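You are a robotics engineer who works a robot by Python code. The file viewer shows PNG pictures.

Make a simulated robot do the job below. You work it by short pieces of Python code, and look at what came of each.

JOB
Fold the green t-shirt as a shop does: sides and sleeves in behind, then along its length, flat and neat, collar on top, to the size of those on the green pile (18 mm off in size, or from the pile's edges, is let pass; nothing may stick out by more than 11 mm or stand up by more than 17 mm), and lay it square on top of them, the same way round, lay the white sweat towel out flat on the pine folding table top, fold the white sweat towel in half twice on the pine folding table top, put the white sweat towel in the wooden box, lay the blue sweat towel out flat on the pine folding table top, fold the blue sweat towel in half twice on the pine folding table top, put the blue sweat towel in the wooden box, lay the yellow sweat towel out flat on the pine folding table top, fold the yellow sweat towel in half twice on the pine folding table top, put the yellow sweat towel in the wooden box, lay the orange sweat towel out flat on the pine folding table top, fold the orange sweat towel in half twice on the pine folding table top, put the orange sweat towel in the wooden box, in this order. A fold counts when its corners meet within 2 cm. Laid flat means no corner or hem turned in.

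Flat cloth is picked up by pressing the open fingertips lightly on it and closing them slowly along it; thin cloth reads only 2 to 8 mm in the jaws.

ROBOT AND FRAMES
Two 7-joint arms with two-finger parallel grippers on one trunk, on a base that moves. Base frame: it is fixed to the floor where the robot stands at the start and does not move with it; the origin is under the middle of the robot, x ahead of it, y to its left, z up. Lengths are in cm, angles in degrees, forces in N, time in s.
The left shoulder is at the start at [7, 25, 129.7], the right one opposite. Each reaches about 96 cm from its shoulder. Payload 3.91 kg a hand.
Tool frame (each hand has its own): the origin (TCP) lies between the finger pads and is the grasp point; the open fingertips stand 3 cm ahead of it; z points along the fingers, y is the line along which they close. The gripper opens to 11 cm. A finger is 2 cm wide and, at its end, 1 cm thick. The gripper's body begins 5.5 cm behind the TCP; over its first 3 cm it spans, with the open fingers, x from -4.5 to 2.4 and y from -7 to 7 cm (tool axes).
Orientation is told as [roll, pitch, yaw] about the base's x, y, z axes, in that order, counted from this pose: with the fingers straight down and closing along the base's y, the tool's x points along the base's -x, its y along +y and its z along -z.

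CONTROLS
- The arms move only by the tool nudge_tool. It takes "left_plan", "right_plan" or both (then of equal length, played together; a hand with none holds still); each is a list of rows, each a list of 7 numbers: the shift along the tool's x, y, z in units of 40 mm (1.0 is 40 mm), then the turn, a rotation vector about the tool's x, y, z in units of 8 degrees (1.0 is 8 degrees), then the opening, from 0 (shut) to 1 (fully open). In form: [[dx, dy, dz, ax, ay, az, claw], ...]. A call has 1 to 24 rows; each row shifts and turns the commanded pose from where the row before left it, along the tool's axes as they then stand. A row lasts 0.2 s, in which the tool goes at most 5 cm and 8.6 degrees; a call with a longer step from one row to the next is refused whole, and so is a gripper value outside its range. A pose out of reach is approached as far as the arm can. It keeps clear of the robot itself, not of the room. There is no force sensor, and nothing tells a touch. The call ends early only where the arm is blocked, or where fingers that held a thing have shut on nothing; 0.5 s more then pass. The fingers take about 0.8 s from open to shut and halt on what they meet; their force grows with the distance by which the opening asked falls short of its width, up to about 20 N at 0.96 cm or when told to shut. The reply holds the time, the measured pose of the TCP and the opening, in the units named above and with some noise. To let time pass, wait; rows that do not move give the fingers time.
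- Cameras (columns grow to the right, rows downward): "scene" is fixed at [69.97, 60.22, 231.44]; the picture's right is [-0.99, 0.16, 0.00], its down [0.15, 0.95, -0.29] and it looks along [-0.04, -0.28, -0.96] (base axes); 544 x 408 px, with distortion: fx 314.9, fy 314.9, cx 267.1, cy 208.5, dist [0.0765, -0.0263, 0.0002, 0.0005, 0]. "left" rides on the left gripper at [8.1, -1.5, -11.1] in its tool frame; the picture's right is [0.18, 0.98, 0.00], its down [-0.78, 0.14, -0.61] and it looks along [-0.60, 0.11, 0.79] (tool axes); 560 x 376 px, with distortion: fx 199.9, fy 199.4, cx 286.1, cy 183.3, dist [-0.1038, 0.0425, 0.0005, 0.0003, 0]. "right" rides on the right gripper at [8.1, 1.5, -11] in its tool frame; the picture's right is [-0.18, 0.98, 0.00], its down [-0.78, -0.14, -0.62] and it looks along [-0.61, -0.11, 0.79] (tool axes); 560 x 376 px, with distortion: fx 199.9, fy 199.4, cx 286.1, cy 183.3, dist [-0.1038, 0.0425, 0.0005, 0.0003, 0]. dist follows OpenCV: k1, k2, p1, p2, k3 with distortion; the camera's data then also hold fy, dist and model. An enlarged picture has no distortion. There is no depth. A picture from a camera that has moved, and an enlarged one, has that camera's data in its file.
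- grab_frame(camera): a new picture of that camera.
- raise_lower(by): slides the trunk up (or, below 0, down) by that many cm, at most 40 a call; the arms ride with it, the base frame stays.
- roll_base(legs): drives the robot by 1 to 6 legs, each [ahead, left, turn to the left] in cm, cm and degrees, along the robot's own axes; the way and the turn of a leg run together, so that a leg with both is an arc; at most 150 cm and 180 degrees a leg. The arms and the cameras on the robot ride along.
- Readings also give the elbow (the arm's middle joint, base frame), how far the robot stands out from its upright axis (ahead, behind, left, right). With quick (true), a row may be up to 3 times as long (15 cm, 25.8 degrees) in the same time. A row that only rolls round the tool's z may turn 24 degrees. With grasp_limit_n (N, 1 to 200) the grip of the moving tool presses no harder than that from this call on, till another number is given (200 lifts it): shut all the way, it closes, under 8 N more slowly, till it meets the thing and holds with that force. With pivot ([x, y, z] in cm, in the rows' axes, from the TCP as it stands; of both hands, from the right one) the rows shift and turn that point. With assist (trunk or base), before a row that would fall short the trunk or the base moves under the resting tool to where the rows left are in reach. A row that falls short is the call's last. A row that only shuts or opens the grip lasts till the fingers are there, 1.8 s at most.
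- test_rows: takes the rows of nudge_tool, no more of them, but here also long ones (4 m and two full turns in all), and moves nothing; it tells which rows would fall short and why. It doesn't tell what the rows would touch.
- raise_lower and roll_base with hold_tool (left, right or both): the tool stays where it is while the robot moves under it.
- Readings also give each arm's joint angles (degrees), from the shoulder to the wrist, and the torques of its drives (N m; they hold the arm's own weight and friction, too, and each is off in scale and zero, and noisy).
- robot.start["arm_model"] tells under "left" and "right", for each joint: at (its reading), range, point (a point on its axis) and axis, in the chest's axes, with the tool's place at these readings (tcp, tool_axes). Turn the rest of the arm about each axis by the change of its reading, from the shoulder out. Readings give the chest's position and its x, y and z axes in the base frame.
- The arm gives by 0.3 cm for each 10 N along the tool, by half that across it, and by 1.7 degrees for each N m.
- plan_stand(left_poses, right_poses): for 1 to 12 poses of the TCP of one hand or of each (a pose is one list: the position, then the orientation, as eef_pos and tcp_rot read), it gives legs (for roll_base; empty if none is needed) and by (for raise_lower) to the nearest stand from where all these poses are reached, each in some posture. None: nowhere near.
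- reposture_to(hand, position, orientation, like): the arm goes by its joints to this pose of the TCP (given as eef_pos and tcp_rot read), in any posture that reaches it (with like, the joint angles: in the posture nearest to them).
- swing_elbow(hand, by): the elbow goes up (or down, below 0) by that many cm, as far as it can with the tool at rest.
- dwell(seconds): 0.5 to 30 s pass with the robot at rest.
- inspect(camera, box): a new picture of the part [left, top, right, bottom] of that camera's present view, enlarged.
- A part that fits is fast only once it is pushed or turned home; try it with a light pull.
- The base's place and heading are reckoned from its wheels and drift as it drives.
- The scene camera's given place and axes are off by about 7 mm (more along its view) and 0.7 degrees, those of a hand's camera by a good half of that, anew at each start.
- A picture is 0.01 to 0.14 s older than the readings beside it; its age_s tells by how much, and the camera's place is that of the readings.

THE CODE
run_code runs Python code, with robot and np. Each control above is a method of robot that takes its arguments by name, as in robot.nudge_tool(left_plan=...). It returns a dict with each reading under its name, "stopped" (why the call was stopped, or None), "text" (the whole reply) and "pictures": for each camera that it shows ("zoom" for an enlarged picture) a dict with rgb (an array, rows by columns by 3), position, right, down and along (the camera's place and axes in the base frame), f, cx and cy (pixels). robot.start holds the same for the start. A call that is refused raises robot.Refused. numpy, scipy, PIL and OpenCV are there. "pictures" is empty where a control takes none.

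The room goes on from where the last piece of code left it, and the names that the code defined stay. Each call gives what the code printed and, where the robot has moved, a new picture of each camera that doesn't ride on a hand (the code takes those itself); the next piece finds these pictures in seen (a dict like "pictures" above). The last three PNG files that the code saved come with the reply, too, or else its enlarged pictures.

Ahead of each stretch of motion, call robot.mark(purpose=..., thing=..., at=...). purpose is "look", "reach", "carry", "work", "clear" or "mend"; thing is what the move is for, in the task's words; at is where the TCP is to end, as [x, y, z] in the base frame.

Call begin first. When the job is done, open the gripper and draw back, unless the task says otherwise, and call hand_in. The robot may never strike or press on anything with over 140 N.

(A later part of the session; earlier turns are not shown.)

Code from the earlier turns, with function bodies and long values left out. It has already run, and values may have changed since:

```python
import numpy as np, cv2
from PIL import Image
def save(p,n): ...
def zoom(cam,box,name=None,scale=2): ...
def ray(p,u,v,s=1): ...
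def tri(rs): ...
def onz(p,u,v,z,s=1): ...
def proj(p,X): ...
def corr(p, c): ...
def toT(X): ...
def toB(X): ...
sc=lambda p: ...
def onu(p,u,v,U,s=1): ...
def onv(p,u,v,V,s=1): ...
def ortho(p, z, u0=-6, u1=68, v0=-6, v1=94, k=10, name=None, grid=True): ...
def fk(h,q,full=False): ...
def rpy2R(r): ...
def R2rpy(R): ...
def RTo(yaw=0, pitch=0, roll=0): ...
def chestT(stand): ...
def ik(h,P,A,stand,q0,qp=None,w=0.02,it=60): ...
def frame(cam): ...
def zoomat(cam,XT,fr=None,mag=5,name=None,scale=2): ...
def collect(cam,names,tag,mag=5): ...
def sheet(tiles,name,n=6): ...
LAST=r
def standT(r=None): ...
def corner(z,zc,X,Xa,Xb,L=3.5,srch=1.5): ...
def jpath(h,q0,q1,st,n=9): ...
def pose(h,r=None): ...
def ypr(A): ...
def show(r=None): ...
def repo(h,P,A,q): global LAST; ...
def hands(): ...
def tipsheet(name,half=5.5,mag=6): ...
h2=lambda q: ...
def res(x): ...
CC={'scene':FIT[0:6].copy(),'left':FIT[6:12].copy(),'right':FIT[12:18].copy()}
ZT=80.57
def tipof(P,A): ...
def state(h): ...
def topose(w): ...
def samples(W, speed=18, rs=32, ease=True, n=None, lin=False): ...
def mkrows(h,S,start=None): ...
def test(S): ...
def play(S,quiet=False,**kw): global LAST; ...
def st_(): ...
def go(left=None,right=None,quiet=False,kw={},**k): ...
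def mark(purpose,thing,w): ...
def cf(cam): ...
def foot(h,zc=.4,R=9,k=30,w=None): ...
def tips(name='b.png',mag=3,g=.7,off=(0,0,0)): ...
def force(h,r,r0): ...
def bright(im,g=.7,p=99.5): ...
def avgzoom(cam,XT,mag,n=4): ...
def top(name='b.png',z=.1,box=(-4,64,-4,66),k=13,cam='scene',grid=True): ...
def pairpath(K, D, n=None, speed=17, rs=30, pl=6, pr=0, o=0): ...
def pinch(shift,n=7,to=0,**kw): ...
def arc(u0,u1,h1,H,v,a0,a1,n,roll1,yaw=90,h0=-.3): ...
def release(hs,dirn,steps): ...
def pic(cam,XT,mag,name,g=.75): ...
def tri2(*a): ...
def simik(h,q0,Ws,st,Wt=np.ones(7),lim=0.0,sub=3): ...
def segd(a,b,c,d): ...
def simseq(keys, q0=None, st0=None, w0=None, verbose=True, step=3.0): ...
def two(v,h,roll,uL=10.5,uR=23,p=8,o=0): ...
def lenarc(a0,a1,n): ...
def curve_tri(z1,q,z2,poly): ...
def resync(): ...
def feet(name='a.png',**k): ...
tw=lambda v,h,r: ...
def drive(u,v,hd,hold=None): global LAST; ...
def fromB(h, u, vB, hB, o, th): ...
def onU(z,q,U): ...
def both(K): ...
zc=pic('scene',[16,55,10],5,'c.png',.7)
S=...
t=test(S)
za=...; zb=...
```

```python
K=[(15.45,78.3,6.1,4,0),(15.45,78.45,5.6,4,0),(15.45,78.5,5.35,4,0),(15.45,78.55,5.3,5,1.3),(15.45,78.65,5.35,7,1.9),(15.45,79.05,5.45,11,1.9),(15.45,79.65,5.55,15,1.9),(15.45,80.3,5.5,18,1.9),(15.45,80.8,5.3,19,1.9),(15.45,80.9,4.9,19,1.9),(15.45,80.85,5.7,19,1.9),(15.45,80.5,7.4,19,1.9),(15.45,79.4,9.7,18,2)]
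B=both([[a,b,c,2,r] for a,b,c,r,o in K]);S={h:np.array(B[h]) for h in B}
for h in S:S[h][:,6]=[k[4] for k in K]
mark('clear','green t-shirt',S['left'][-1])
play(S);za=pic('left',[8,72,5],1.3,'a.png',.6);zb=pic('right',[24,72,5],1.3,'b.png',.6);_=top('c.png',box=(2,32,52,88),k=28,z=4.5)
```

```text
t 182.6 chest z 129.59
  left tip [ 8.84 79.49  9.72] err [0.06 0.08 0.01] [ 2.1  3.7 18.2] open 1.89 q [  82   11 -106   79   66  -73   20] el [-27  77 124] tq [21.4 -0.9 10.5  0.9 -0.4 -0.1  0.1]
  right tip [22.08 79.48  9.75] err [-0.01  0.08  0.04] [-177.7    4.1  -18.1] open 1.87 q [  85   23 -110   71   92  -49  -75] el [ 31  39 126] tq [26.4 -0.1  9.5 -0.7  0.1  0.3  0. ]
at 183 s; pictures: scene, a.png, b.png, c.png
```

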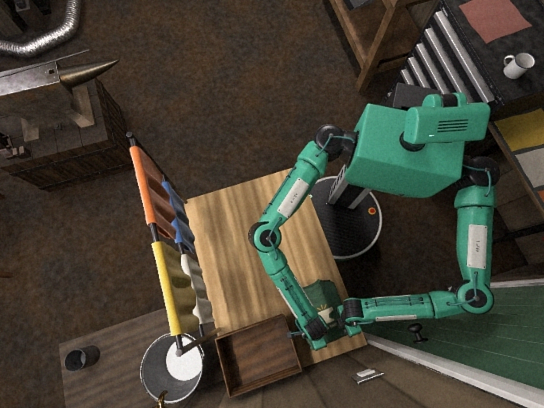

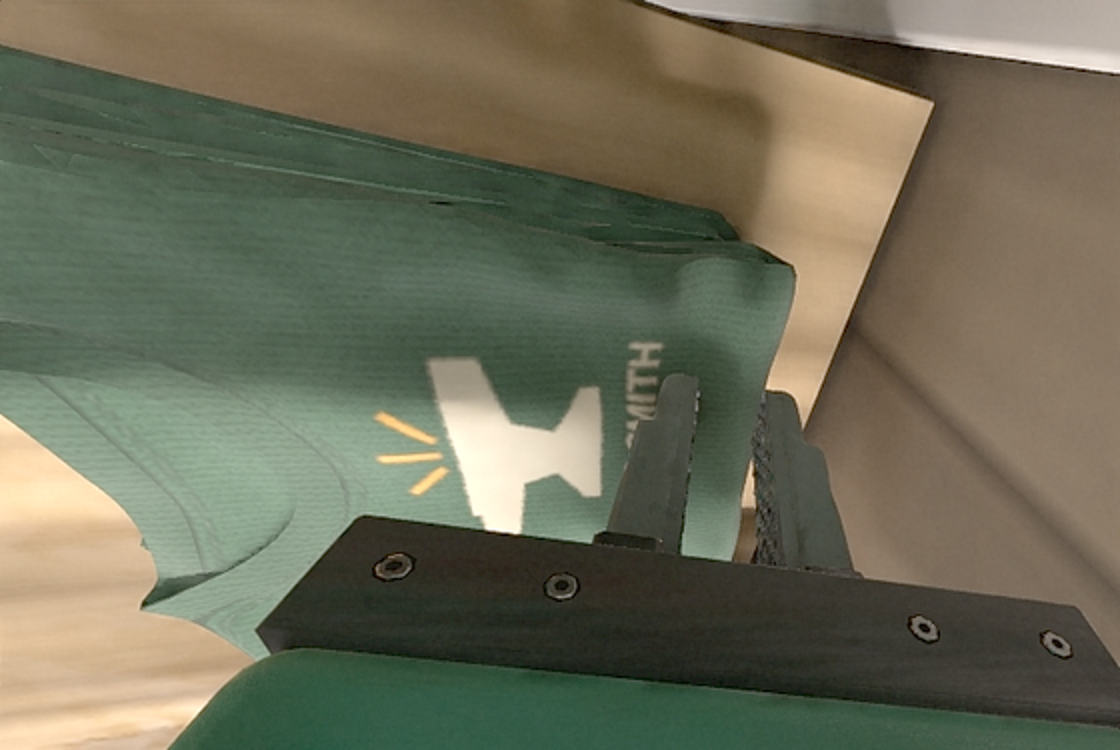

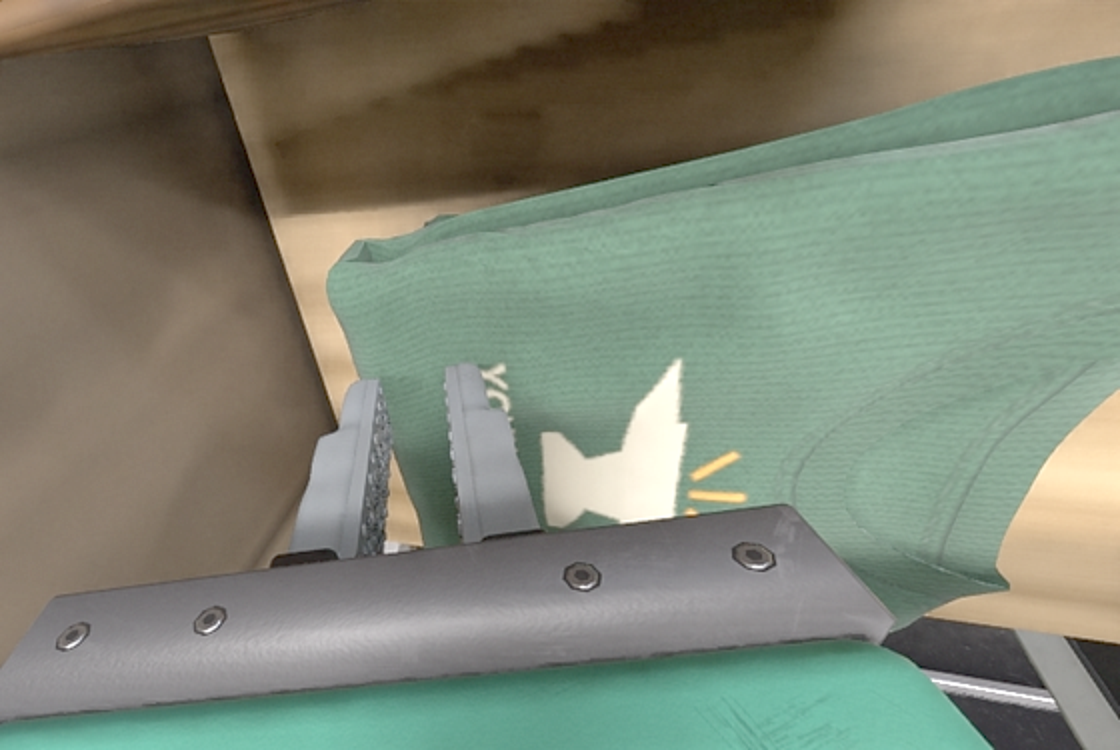

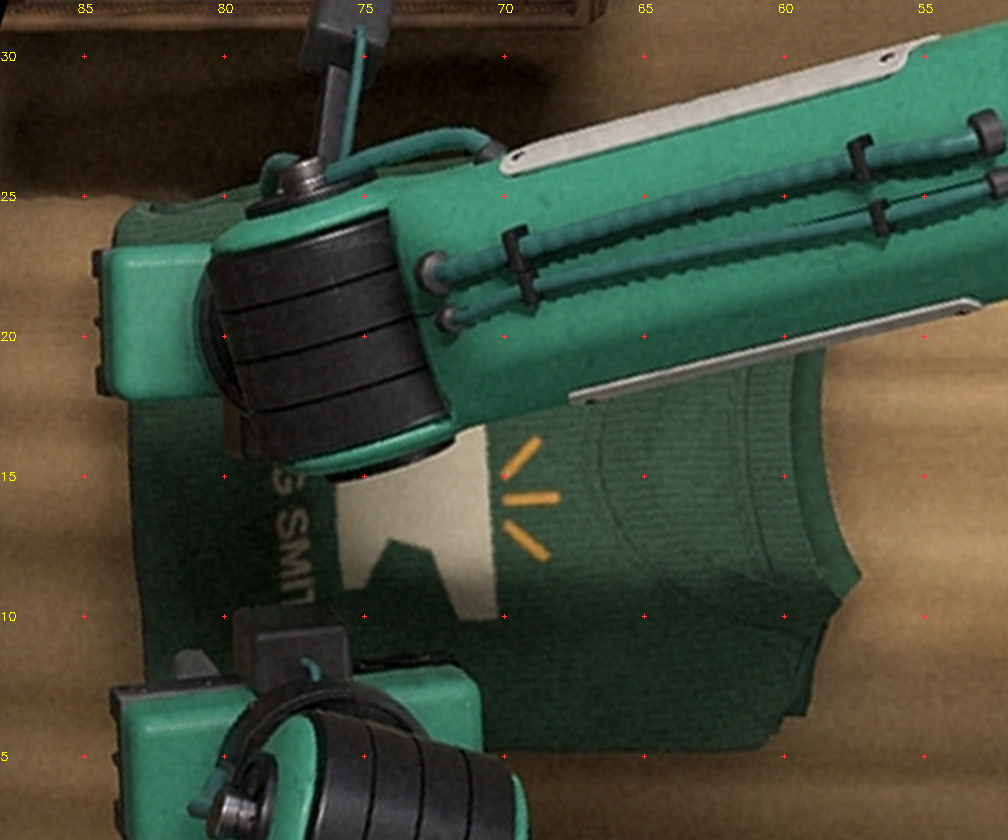

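```python
W={'left':[[5,74,12,2,5,10,1],[0.5,66,11,2,8,2,0]],
   'right':[[26,71,13,182,4,-10,1],[30.5,60,12,182,4,-2,0]]}
S=samples(W,speed=14);t=test(S);print(t)
if t.startswith('every'):
    mark('clear','green t-shirt',S['left'][-1]);play(S)
    zc=pic('scene',[15,70,5],5,'c.png',.75);_=ortho(zc,ZT+4.3,2,32,52,88,28,grid=False)
    def withpile(name,z=4.3):
        zz=avgzoom('scene',[15,70,ZT+5],5);im=ortho(corr(zz,CC['scene']),ZT+z,2,32,52,88,28,'t.png');im=np.array(Image.open('t.png'))
        im=(255*(im/255.)**.75).astype(np.uint8)
        pl=np.array([[11.0,57.3],[6.5,59.6],[5.8,80.4],[7.2,81.4],[12.8,82.0],[16.5,82.05],[23.7,81.6],[24.3,80.65],[25.8,60.7],[21.7,57.7]])
        cv2.polylines(im,[np.int32(np.c_[(88-pl[:,1])*28,(32-pl[:,0])*28])],True,(255,255,255),1);Image.fromarray(im).save(name);return corr(zz,CC['scene'])
    zc=withpile('c.png')
    za=pic('left',[10,68,4],1.3,'a.png',.6);zb=pic('right',[22,68,4],1.3,'b.png',.6)
```

```text
left 11 rows, max step 2.0 2.1
right 11 rows, max step 2.5 2.1
every row is in reach
t 186.0 chest z 129.4
  left tip [ 0.6  66.   11.05] err [ 0.1  -0.01  0.05] [2.3 7.9 2. ] open 0.0 q [  81   23 -103  106   70  -70   32] el [-35  80 123] tq [19.3 -0.2 10.9  2.5 -0.2  0.2  0.1]
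  right tip [30.58 59.99 12.05] err [ 0.09 -0.02  0.05] [-177.9    4.1   -2.2] open 0.0 q [  93   44 -116   91   96  -62  -80] el [ 38  26 130] tq [22.  -1.2 10.  -0.4  0.2  0.1  0.1]
at 186 s; pictures: scene, c.png, a.png, b.png
```

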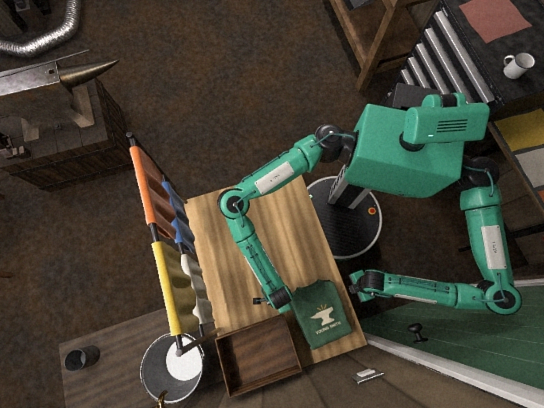

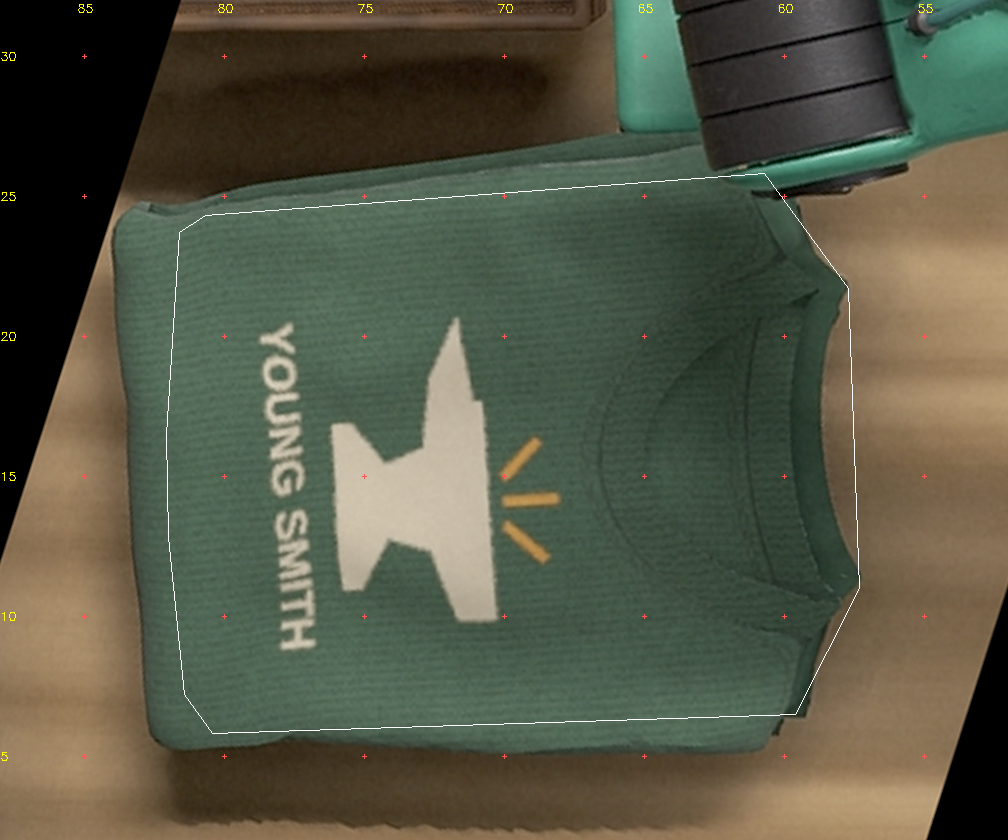

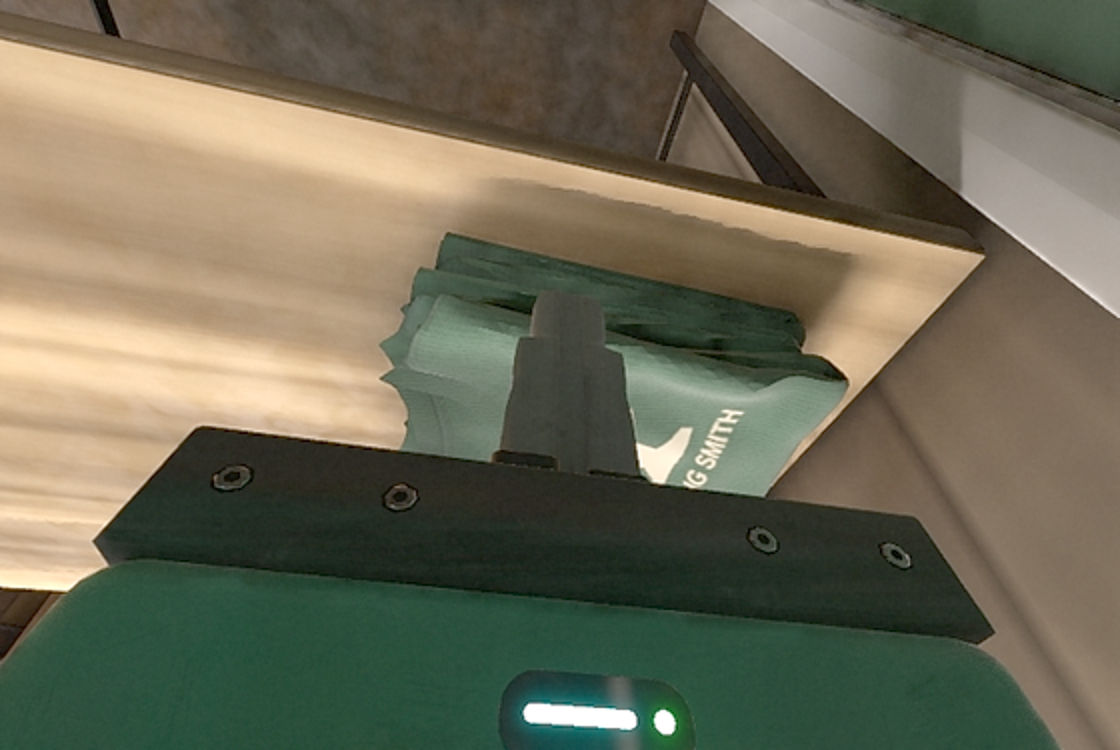

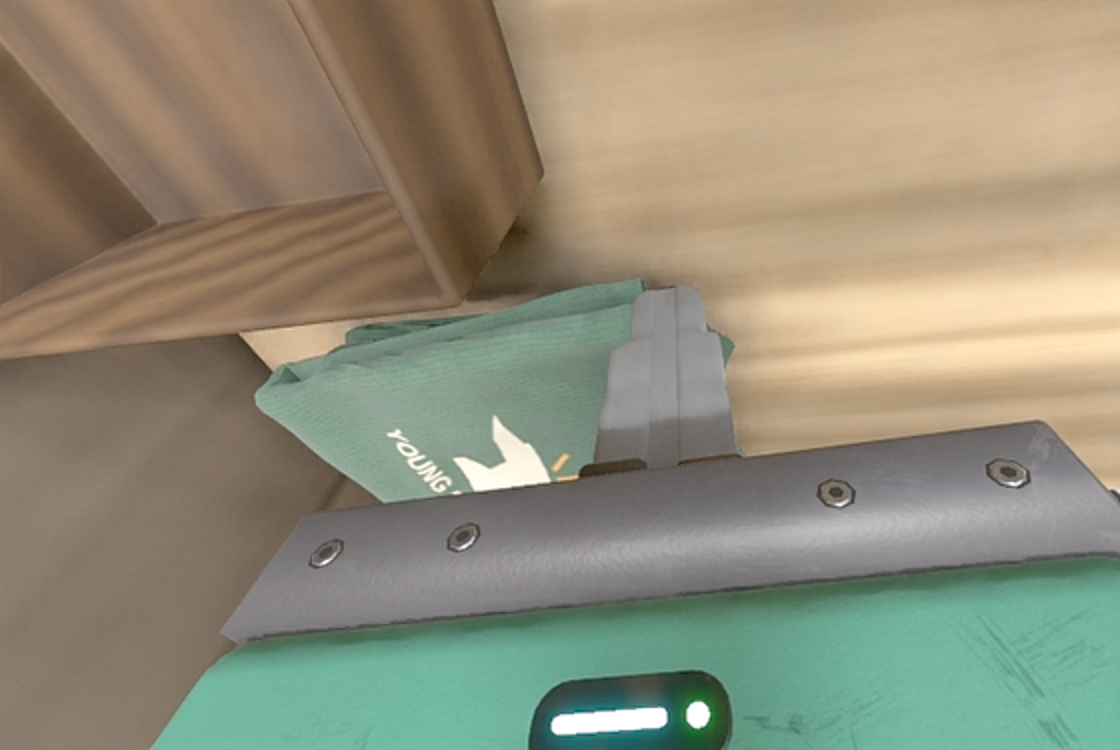

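```python
import inspect as _i
withpile('c.png')
print(st_())
```

```text
t 186.0 chest z 129.4
  left tip [ 0.6  66.   11.05] err [ 0.1  -0.01  0.05] [2.3 7.9 2. ] open 0.0 q [  81   23 -103  106   70  -70   32] el [-35  80 123] tq [19.3 -0.2 10.9  2.5 -0.2  0.2  0.1]
  right tip [30.58 59.99 12.05] err [ 0.09 -0.02  0.05] [-177.9    4.1   -2.2] open 0.0 q [  93   44 -116   91   96  -62  -80] el [ 38  26 130] tq [22.  -1.2 10.  -0.4  0.2  0.1  0.1]
None
at 186 s; pictures: t.png, c.png
```

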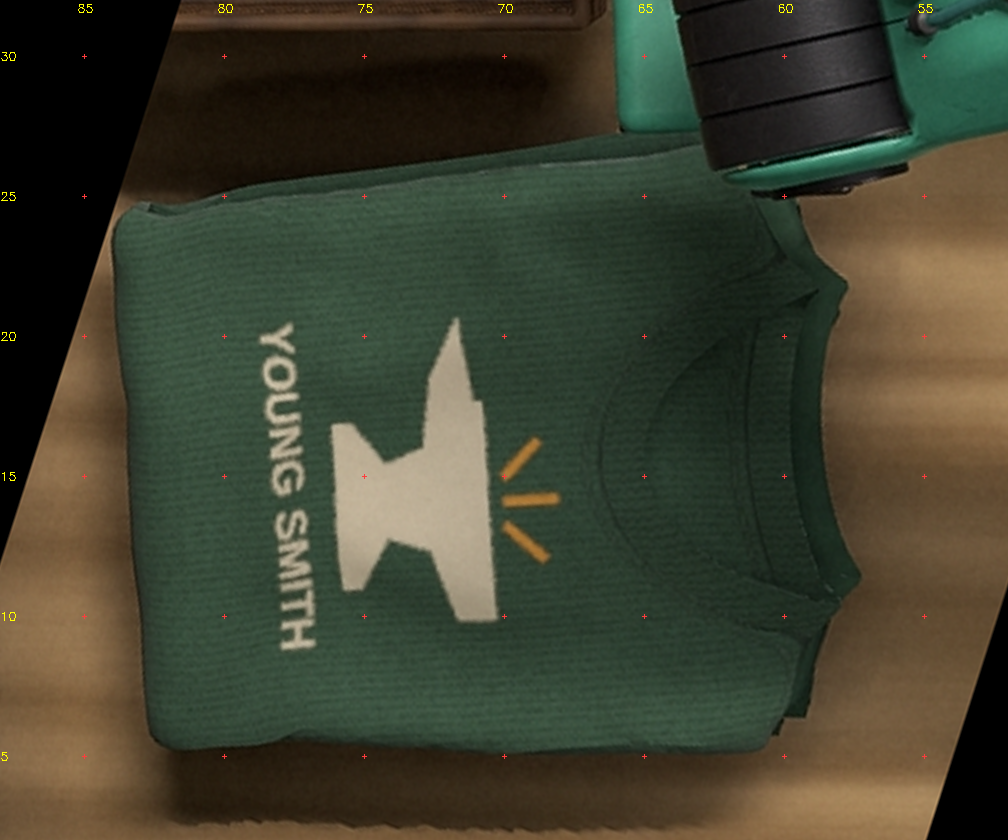

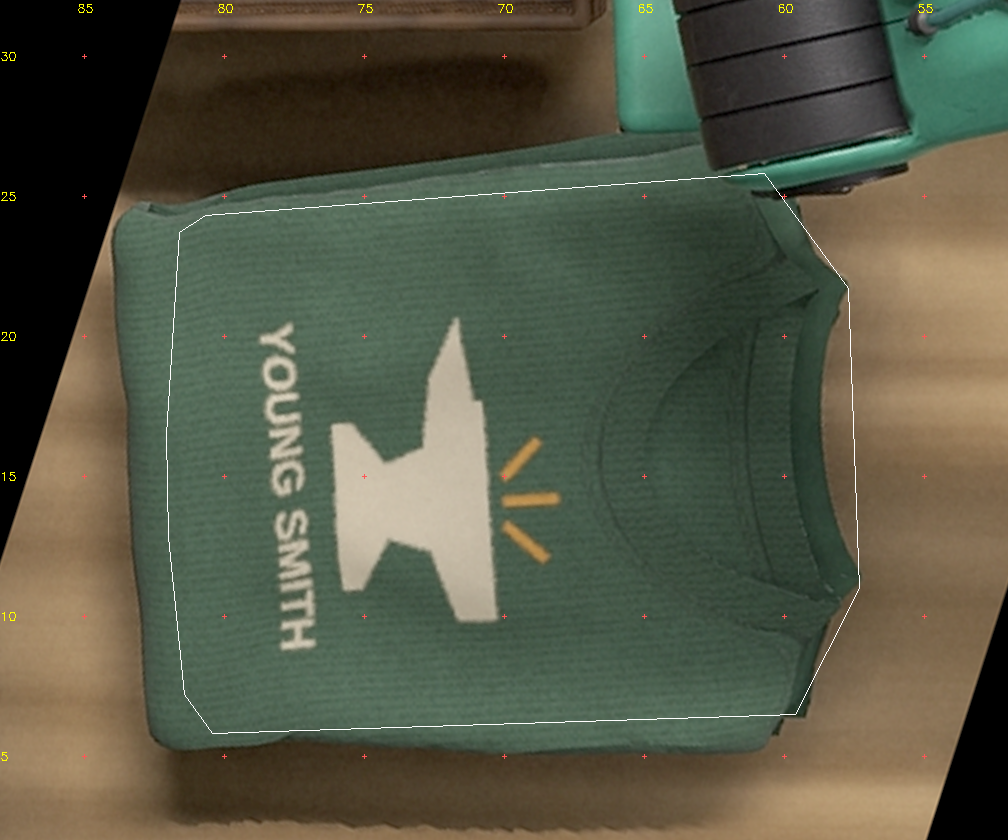

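```python
hands()
```

```text
at 186 s; pictures: left.png, right.png
```

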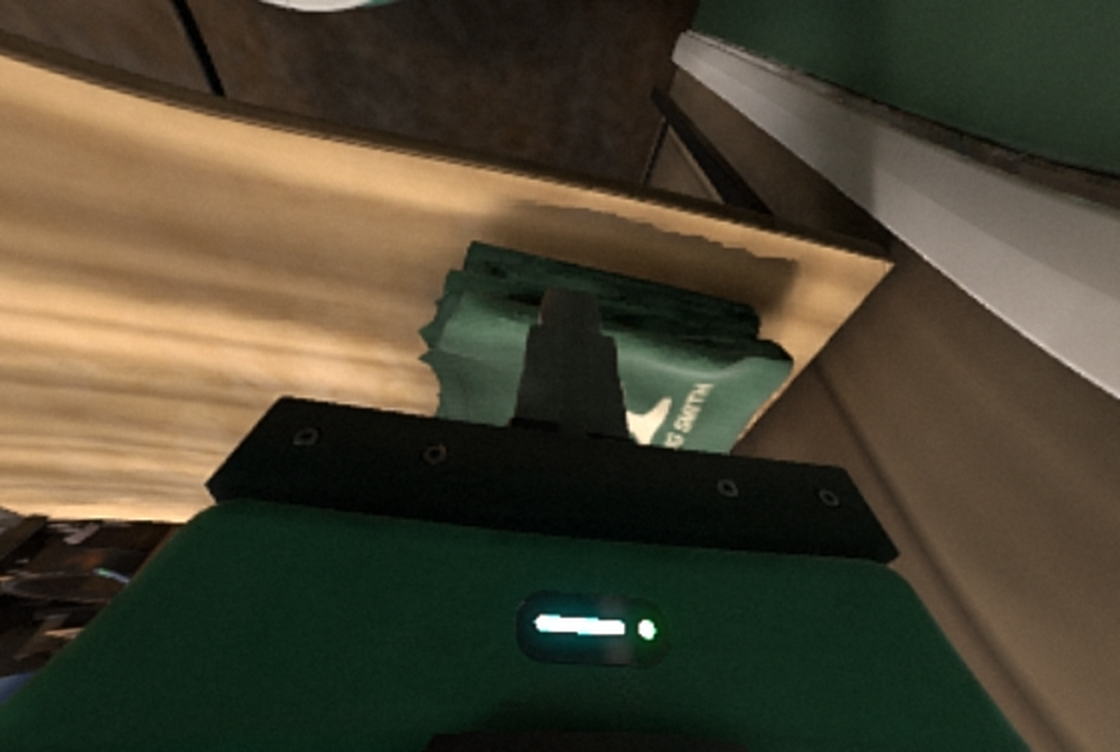

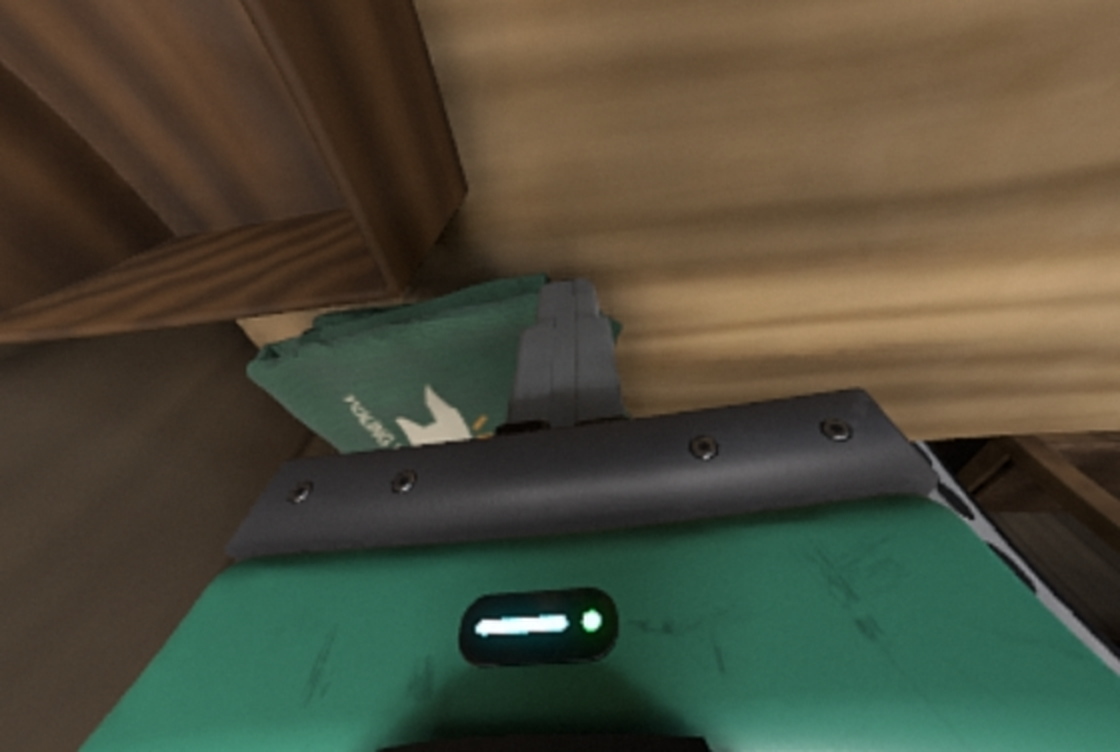

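```python
zl=pic('left',[6,70,4],4,'a.png',g=.55)
zr=pic('right',[26,70,4],4,'b.png',g=.7)
```

```text
at 186 s; pictures: a.png, b.png
```

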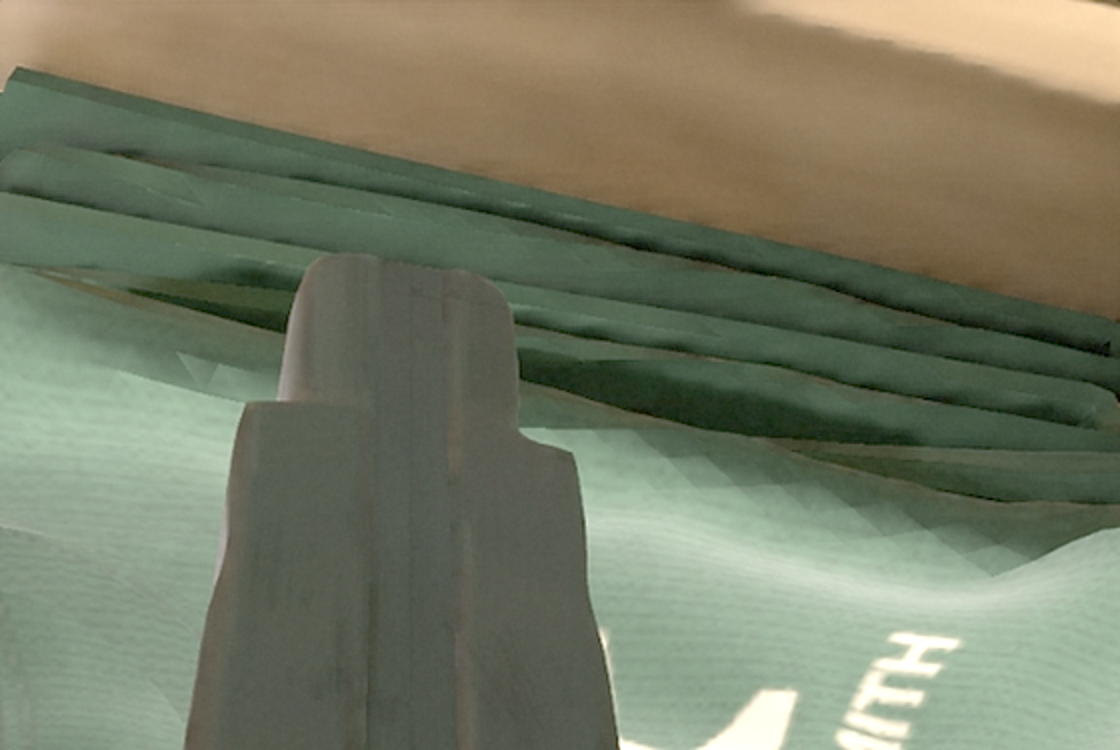

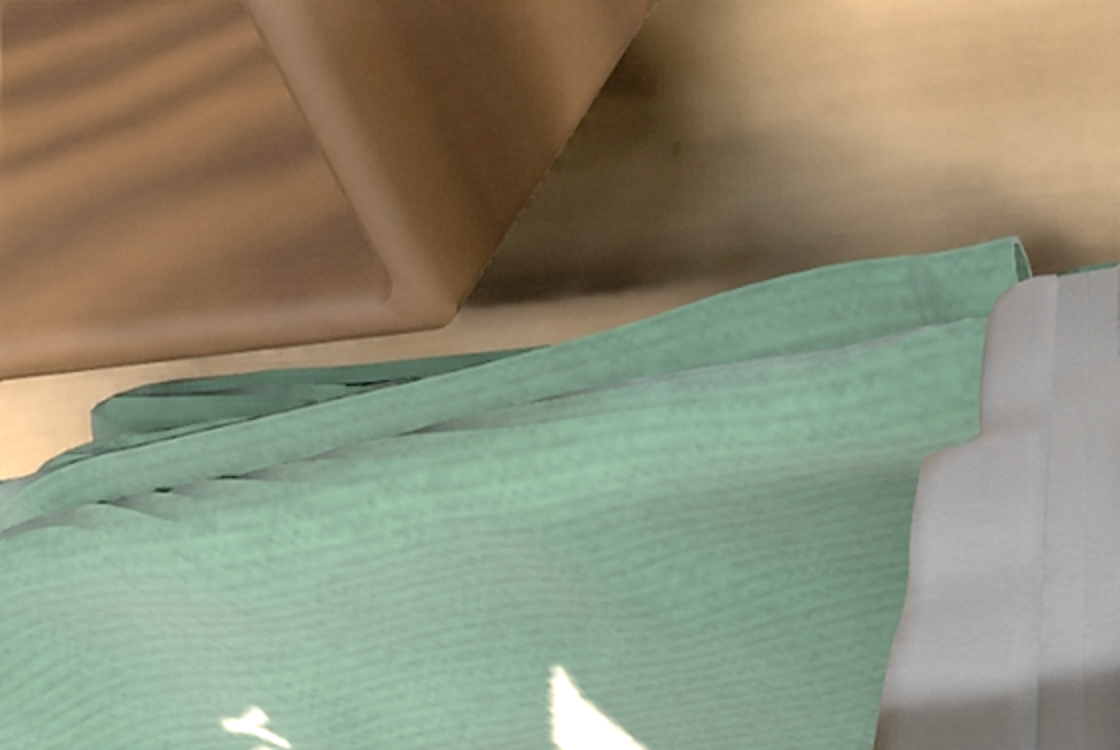

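```python
for px in [(1018,238),(1030,275),(900,255),(780,277),(620,328),(420,380),(985,318),(800,358),(600,388),(540,347),(200,381),(95,408)]:
    print(px,[ (u,np.round(onu(zr,*px,u,2),1)[1:].tolist()) for u in (25,26,27,27.5,28)])
print()
for px in [(20,70),(10,150),(5,195),(30,268),(280,330),(520,380),(760,435),(940,480),(1110,500),(800,365),(1000,385),(900,590),(1000,575),(1110,525)]:
    print(px,[ (u,np.round(onu(zl,*px,u,2),1)[1:].tolist()) for u in (5,5.5,6,6.5,7)])
print(zl['position'],toT(zl['position']),toT(zr['position']))
```

```text
(1018, 238) [(25, [63.0, 79.4]), (26, [62.7, 81.2]), (27, [62.4, 83.0]), (27.5, [62.2, 83.9]), (28, [62.1, 84.8])]
(1030, 275) [(25, [62.7, 80.8]), (26, [62.4, 82.6]), (27, [62.1, 84.3]), (27.5, [61.9, 85.1]), (28, [61.8, 86.0])]
(900, 255) [(25, [65.4, 79.5]), (26, [64.9, 81.3]), (27, [64.4, 83.1]), (27.5, [64.2, 84.0]), (28, [64.0, 84.9])]
(780, 277) [(25, [67.8, 79.8]), (26, [67.1, 81.6]), (27, [66.5, 83.4]), (27.5, [66.2, 84.3]), (28, [65.9, 85.2])]
(620, 328) [(25, [70.8, 81.1]), (26, [69.9, 82.8]), (27, [69.1, 84.5]), (27.5, [68.7, 85.3]), (28, [68.3, 86.2])]
(420, 380) [(25, [74.5, 82.1]), (26, [73.4, 83.7]), (27, [72.3, 85.4]), (27.5, [71.8, 86.2]), (28, [71.2, 87.0])]
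(985, 318) [(25, [63.4, 82.2]), (26, [63.1, 83.8]), (27, [62.7, 85.4]), (27.5, [62.6, 86.3]), (28, [62.4, 87.1])]
(800, 358) [(25, [66.8, 82.8]), (26, [66.3, 84.4]), (27, [65.7, 86.0]), (27.5, [65.4, 86.8]), (28, [65.1, 87.6])]
(600, 388) [(25, [70.6, 83.1]), (26, [69.8, 84.7]), (27, [69.0, 86.2]), (27.5, [68.5, 87.0]), (28, [68.1, 87.8])]
(540, 347) [(25, [72.3, 81.4]), (26, [71.4, 83.1]), (27, [70.4, 84.8]), (27.5, [70.0, 85.6]), (28, [69.5, 86.4])]
(200, 381) [(25, [79.6, 81.2]), (26, [78.1, 82.9]), (27, [76.7, 84.6]), (27.5, [76.0, 85.4]), (28, [75.3, 86.3])]
(95, 408) [(25, [81.6, 81.8]), (26, [80.0, 83.4]), (27, [78.4, 85.1]), (27.5, [77.6, 85.9]), (28, [76.8, 86.7])]

(20, 70) [(5, [60.5, 79.9]), (5.5, [60.3, 79.0]), (6, [60.2, 78.2]), (6.5, [60.1, 77.3]), (7, [60.0, 76.5])]
(10, 150) [(5, [60.7, 82.4]), (5.5, [60.6, 81.6]), (6, [60.5, 80.8]), (6.5, [60.4, 80.1]), (7, [60.3, 79.3])]
(5, 195) [(5, [60.9, 83.6]), (5.5, [60.7, 82.9]), (6, [60.6, 82.2]), (6.5, [60.5, 81.5]), (7, [60.4, 80.7])]
(30, 268) [(5, [61.5, 85.4]), (5.5, [61.4, 84.7]), (6, [61.4, 84.0]), (6.5, [61.3, 83.4]), (7, [61.2, 82.7])]
(280, 330) [(5, [65.3, 85.8]), (5.5, [65.3, 85.1]), (6, [65.4, 84.5]), (6.5, [65.4, 83.8]), (7, [65.5, 83.1])]
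(520, 380) [(5, [69.0, 85.9]), (5.5, [69.2, 85.3]), (6, [69.4, 84.6]), (6.5, [69.6, 84.0]), (7, [69.7, 83.3])]
(760, 435) [(5, [72.9, 86.2]), (5.5, [73.2, 85.6]), (6, [73.5, 85.0]), (6.5, [73.8, 84.3]), (7, [74.2, 83.7])]
(940, 480) [(5, [75.9, 86.6]), (5.5, [76.3, 85.9]), (6, [76.7, 85.3]), (6.5, [77.1, 84.7]), (7, [77.6, 84.0])]
(1110, 500) [(5, [79.0, 86.3]), (5.5, [79.5, 85.7]), (6, [80.0, 85.0]), (6.5, [80.5, 84.4]), (7, [81.1, 83.7])]
(800, 365) [(5, [74.0, 84.2]), (5.5, [74.3, 83.5]), (6, [74.7, 82.8]), (6.5, [75.0, 82.1]), (7, [75.4, 81.4])]
(1000, 385) [(5, [77.8, 83.7]), (5.5, [78.3, 83.0]), (6, [78.8, 82.2]), (6.5, [79.2, 81.5]), (7, [79.7, 80.8])]
(900, 590) [(5, [74.5, 89.2]), (5.5, [74.9, 88.7]), (6, [75.3, 88.1]), (6.5, [75.6, 87.6]), (7, [76.0, 87.1])]
(1000, 575) [(5, [76.3, 88.5]), (5.5, [76.8, 88.0]), (6, [77.2, 87.4]), (6.5, [77.6, 86.9]), (7, [78.1, 86.3])]
(1110, 525) [(5, [78.7, 86.9]), (5.5, [79.2, 86.3]), (6, [79.8, 85.7]), (6.5, [80.3, 85.1]), (7, [80.8, 84.5])]
[ 23.76  57.69 104.48] [ -9.26  63.77 104.48] [ 39.66  58.46 106.01]
at 186 s; pictures: none, as the robot has not moved
```

```python
L1=[2.6,65,7,3,6,0,4];R1=[29.6,65.5,8,183,-8,0,5]
L2=[3.2,65,3.9,3,5,0,4];R2=[29.4,66.3,2.9,183,-8,0,5]
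L3=[5.7,65.1,3.9,3,4,0,4];R3=[27.0,66.2,2.9,183,3,0,5]
simseq([('1',L1,R1,None),('2',L2,R2,None),('3',L3,R3,None)])
S=samples({'left':[L1,L2],'right':[R1,R2]},speed=12);print(test(S))
```

```text
1        err  0.0 gap  26 Lelv  79 L [  77   19 -104   99   71  -69   29] [-32  78 120] R [  90   31 -120   83   86  -63  -71] [ 35  34 129]
2        err  0.0 gap  25 Lelv  78 L [  74   17 -106   95   70  -67   28] [-31  78 119] R [  85   28 -121   77   85  -59  -71] [ 33  36 125]
3        err  0.0 gap  24 Lelv  77 L [  74   13 -105   90   72  -68   26] [-29  77 118] R [  83   30 -116   75   95  -59  -81] [ 34  35 124]
left 8 rows, max step 1.5 1.0
right 8 rows, max step 2.3 4.6
every row is in reach
at 186 s; pictures: scene
```

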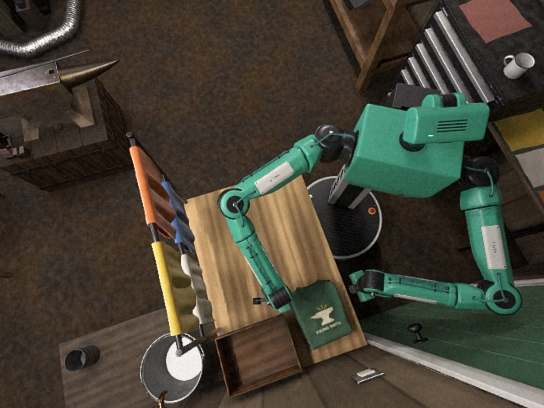

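```python
mark('mend','green t-shirt',R3)
play(S)
zl=pic('left',[6,65,4],3,'a.png',g=.55)
zr=pic('right',[27,66,4],3,'b.png',g=.7)
```

```text
t 188.1 chest z 129.6
  left tip [ 3.3  65.    3.91] err [ 0.1  -0.01  0.01] [3.1 5.  0.2] open 3.94 q [  74   17 -105   95   69  -68   29] el [-31  78 119] tq [19.3 -0.4 10.5  3.9 -0.2  0.3  0.2]
  right tip [29.37 66.42  2.93] err [-0.03  0.13  0.03] [-176.9   -7.9    0.1] open 4.93 q [  85   28 -120   77   84  -60  -71] el [ 33  36 125] tq [24.8  0.4  8.5 -1.3 -0.1  0.1  0. ]
at 188 s; pictures: scene, a.png, b.png
```

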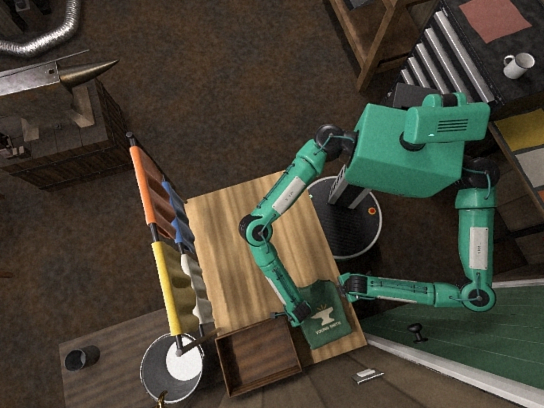

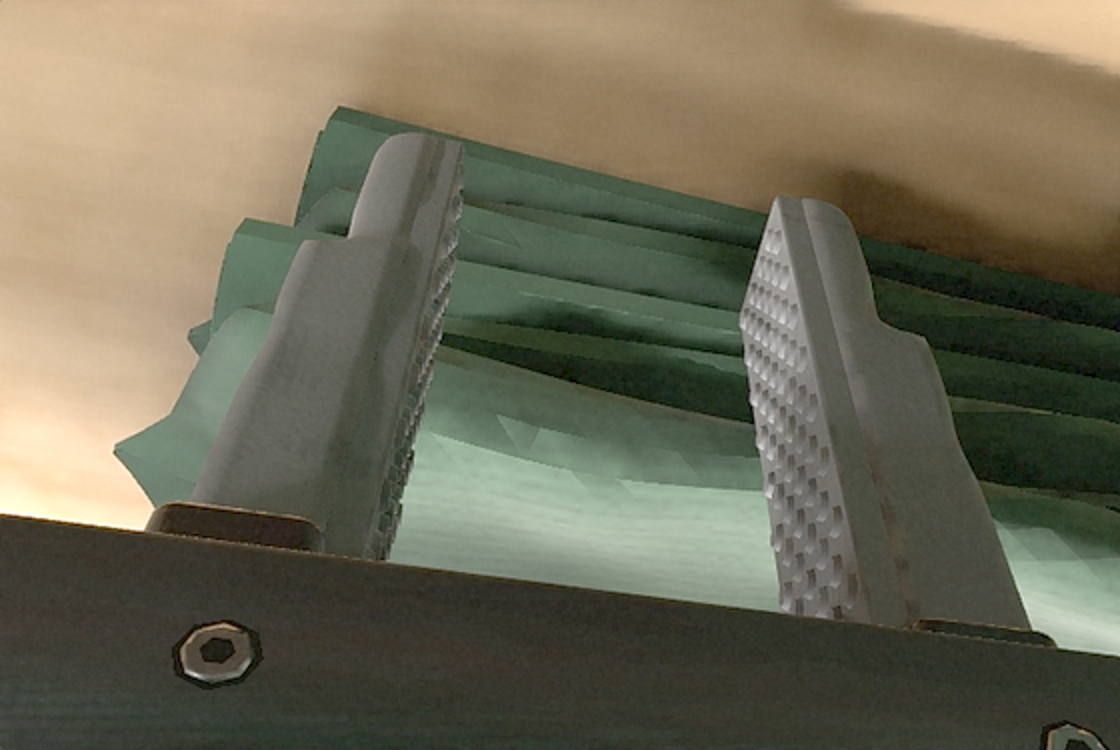

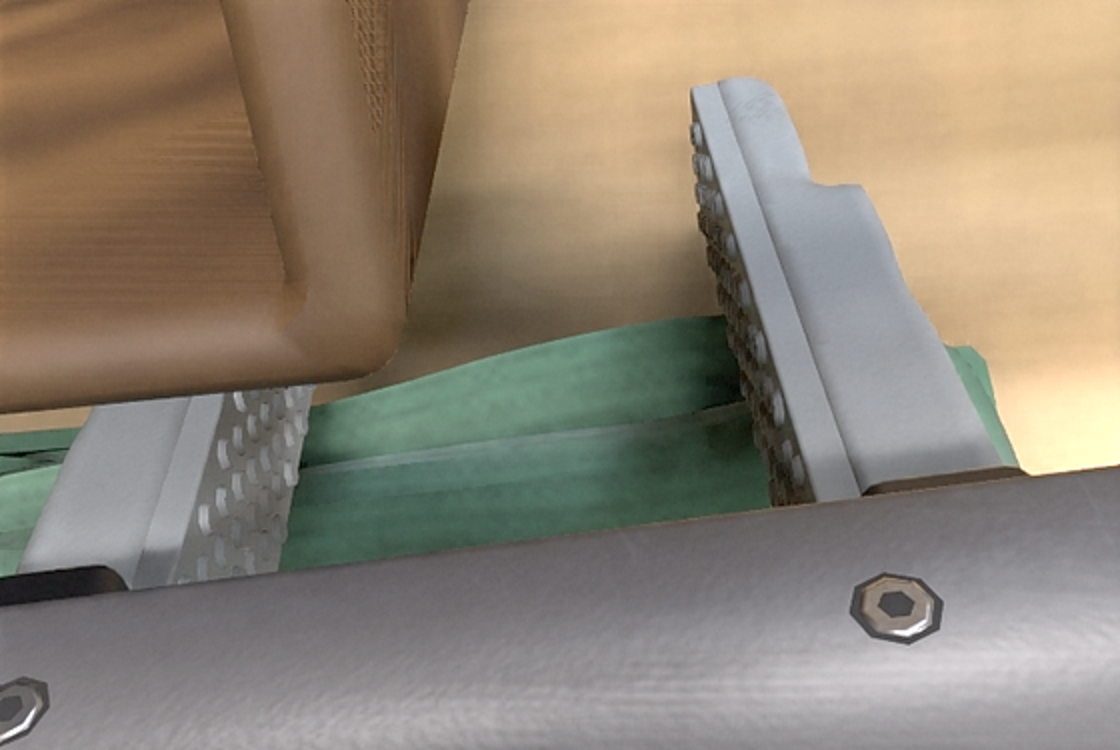

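```python
for px in [(715,316),(620,325),(500,352),(400,380),(320,405),(730,405),(500,440),(310,470),(965,347),(30,432)]:
    print(px,[ (u,(np.round(onu(zr,*px,u,2),1)[1:]-[0,ZT]).round(1).tolist()) for u in (26,26.5,27,27.5,28,28.5)])
for px in [(445,340),(600,395),(745,420),(960,485),(745,355),(500,260)]:
    print(px,[ (u,(np.round(onu(zl,*px,u,2),1)[1:]-[0,ZT]).round(1).tolist()) for u in (5,5.5,6,6.5,7)])
```

```text
(715, 316) [(26, [63.4, 0.8]), (26.5, [63.5, 1.7]), (27, [63.6, 2.6]), (27.5, [63.7, 3.5]), (28, [63.8, 4.4]), (28.5, [63.9, 5.3])]
(620, 325) [(26, [65.0, 0.7]), (26.5, [65.0, 1.7]), (27, [65.0, 2.6]), (27.5, [65.1, 3.5]), (28, [65.1, 4.4]), (28.5, [65.1, 5.3])]
(500, 352) [(26, [67.0, 1.3]), (26.5, [66.9, 2.1]), (27, [66.9, 3.0]), (27.5, [66.8, 3.9]), (28, [66.7, 4.8]), (28.5, [66.6, 5.7])]
(400, 380) [(26, [68.6, 1.9]), (26.5, [68.5, 2.7]), (27, [68.3, 3.6]), (27.5, [68.1, 4.4]), (28, [68.0, 5.3]), (28.5, [67.8, 6.1])]
(320, 405) [(26, [69.9, 2.4]), (26.5, [69.7, 3.2]), (27, [69.4, 4.0]), (27.5, [69.2, 4.9]), (28, [68.9, 5.7]), (28.5, [68.7, 6.5])]
(730, 405) [(26, [63.6, 3.5]), (26.5, [63.7, 4.3]), (27, [63.8, 5.0]), (27.5, [63.9, 5.8]), (28, [64.0, 6.6]), (28.5, [64.1, 7.3])]
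(500, 440) [(26, [67.0, 3.9]), (26.5, [66.9, 4.6]), (27, [66.8, 5.3]), (27.5, [66.7, 6.1]), (28, [66.6, 6.8]), (28.5, [66.6, 7.6])]
(310, 470) [(26, [69.8, 4.2]), (26.5, [69.5, 4.9]), (27, [69.3, 5.6]), (27.5, [69.1, 6.4]), (28, [68.8, 7.1]), (28.5, [68.6, 7.8])]
(965, 347) [(26, [59.9, 2.5]), (26.5, [60.2, 3.3]), (27, [60.5, 4.1]), (27.5, [60.8, 5.0]), (28, [61.1, 5.8]), (28.5, [61.3, 6.6])]
(30, 432) [(26, [74.7, 2.4]), (26.5, [74.2, 3.2]), (27, [73.7, 4.0]), (27.5, [73.2, 4.8]), (28, [72.7, 5.7]), (28.5, [72.3, 6.5])]
(445, 340) [(5, [63.0, 4.8]), (5.5, [63.0, 4.2]), (6, [63.0, 3.6]), (6.5, [63.0, 3.1]), (7, [63.0, 2.5])]
(600, 395) [(5, [65.3, 5.3]), (5.5, [65.4, 4.8]), (6, [65.5, 4.2]), (6.5, [65.6, 3.7]), (7, [65.7, 3.1])]
(745, 420) [(5, [67.5, 5.3]), (5.5, [67.7, 4.7]), (6, [67.9, 4.2]), (6.5, [68.1, 3.6]), (7, [68.3, 3.1])]
(960, 485) [(5, [70.7, 5.8]), (5.5, [71.0, 5.3]), (6, [71.4, 4.7]), (6.5, [71.7, 4.2]), (7, [72.1, 3.7])]
(745, 355) [(5, [67.6, 3.8]), (5.5, [67.8, 3.2]), (6, [68.0, 2.6]), (6.5, [68.2, 1.9]), (7, [68.4, 1.3])]
(500, 260) [(5, [63.6, 2.7]), (5.5, [63.7, 2.0]), (6, [63.7, 1.3]), (6.5, [63.7, 0.6]), (7, [63.7, 0.0])]
at 188 s; pictures: none, as the robot has not moved
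```

```python
mark('work','green t-shirt',R3)
r0=LAST
go(left=[[4.3,65,3.6,3,4,0,4],[5.8,65.1,3.7,3,4,0,4]],right=[[28.2,66.2,2.9,183,-2,0,5],[26.9,66.1,3.0,183,3,0,5]],speed=3,rs=12)
zl=pic('left',[6,65,4],3,'a.png',g=.55)
zr=pic('right',[27,66,4],3,'b.png',g=.7)
withpile('c.png')
```

```text
t 190.0 chest z 129.47
  left tip [ 5.93 65.09  3.71] err [ 0.15 -0.01  0.01] [3.1 3.7 0. ] open 3.94 q [  74   13 -104   89   72  -69   27] el [-29  77 118] tq [19.1 -1.2 10.9  3.3 -0.2  0.3  0.1]
  right tip [26.87 66.14  3.07] err [-0.02  0.05  0.07] [-176.9    3.2    0.2] open 4.93 q [  83   30 -116   76   95  -60  -80] el [ 34  34 124] tq [23.4 -0.5  8.9 -0.4  0.3  0.1  0. ]
at 190 s; pictures: scene, b.png, t.png, c.png
```

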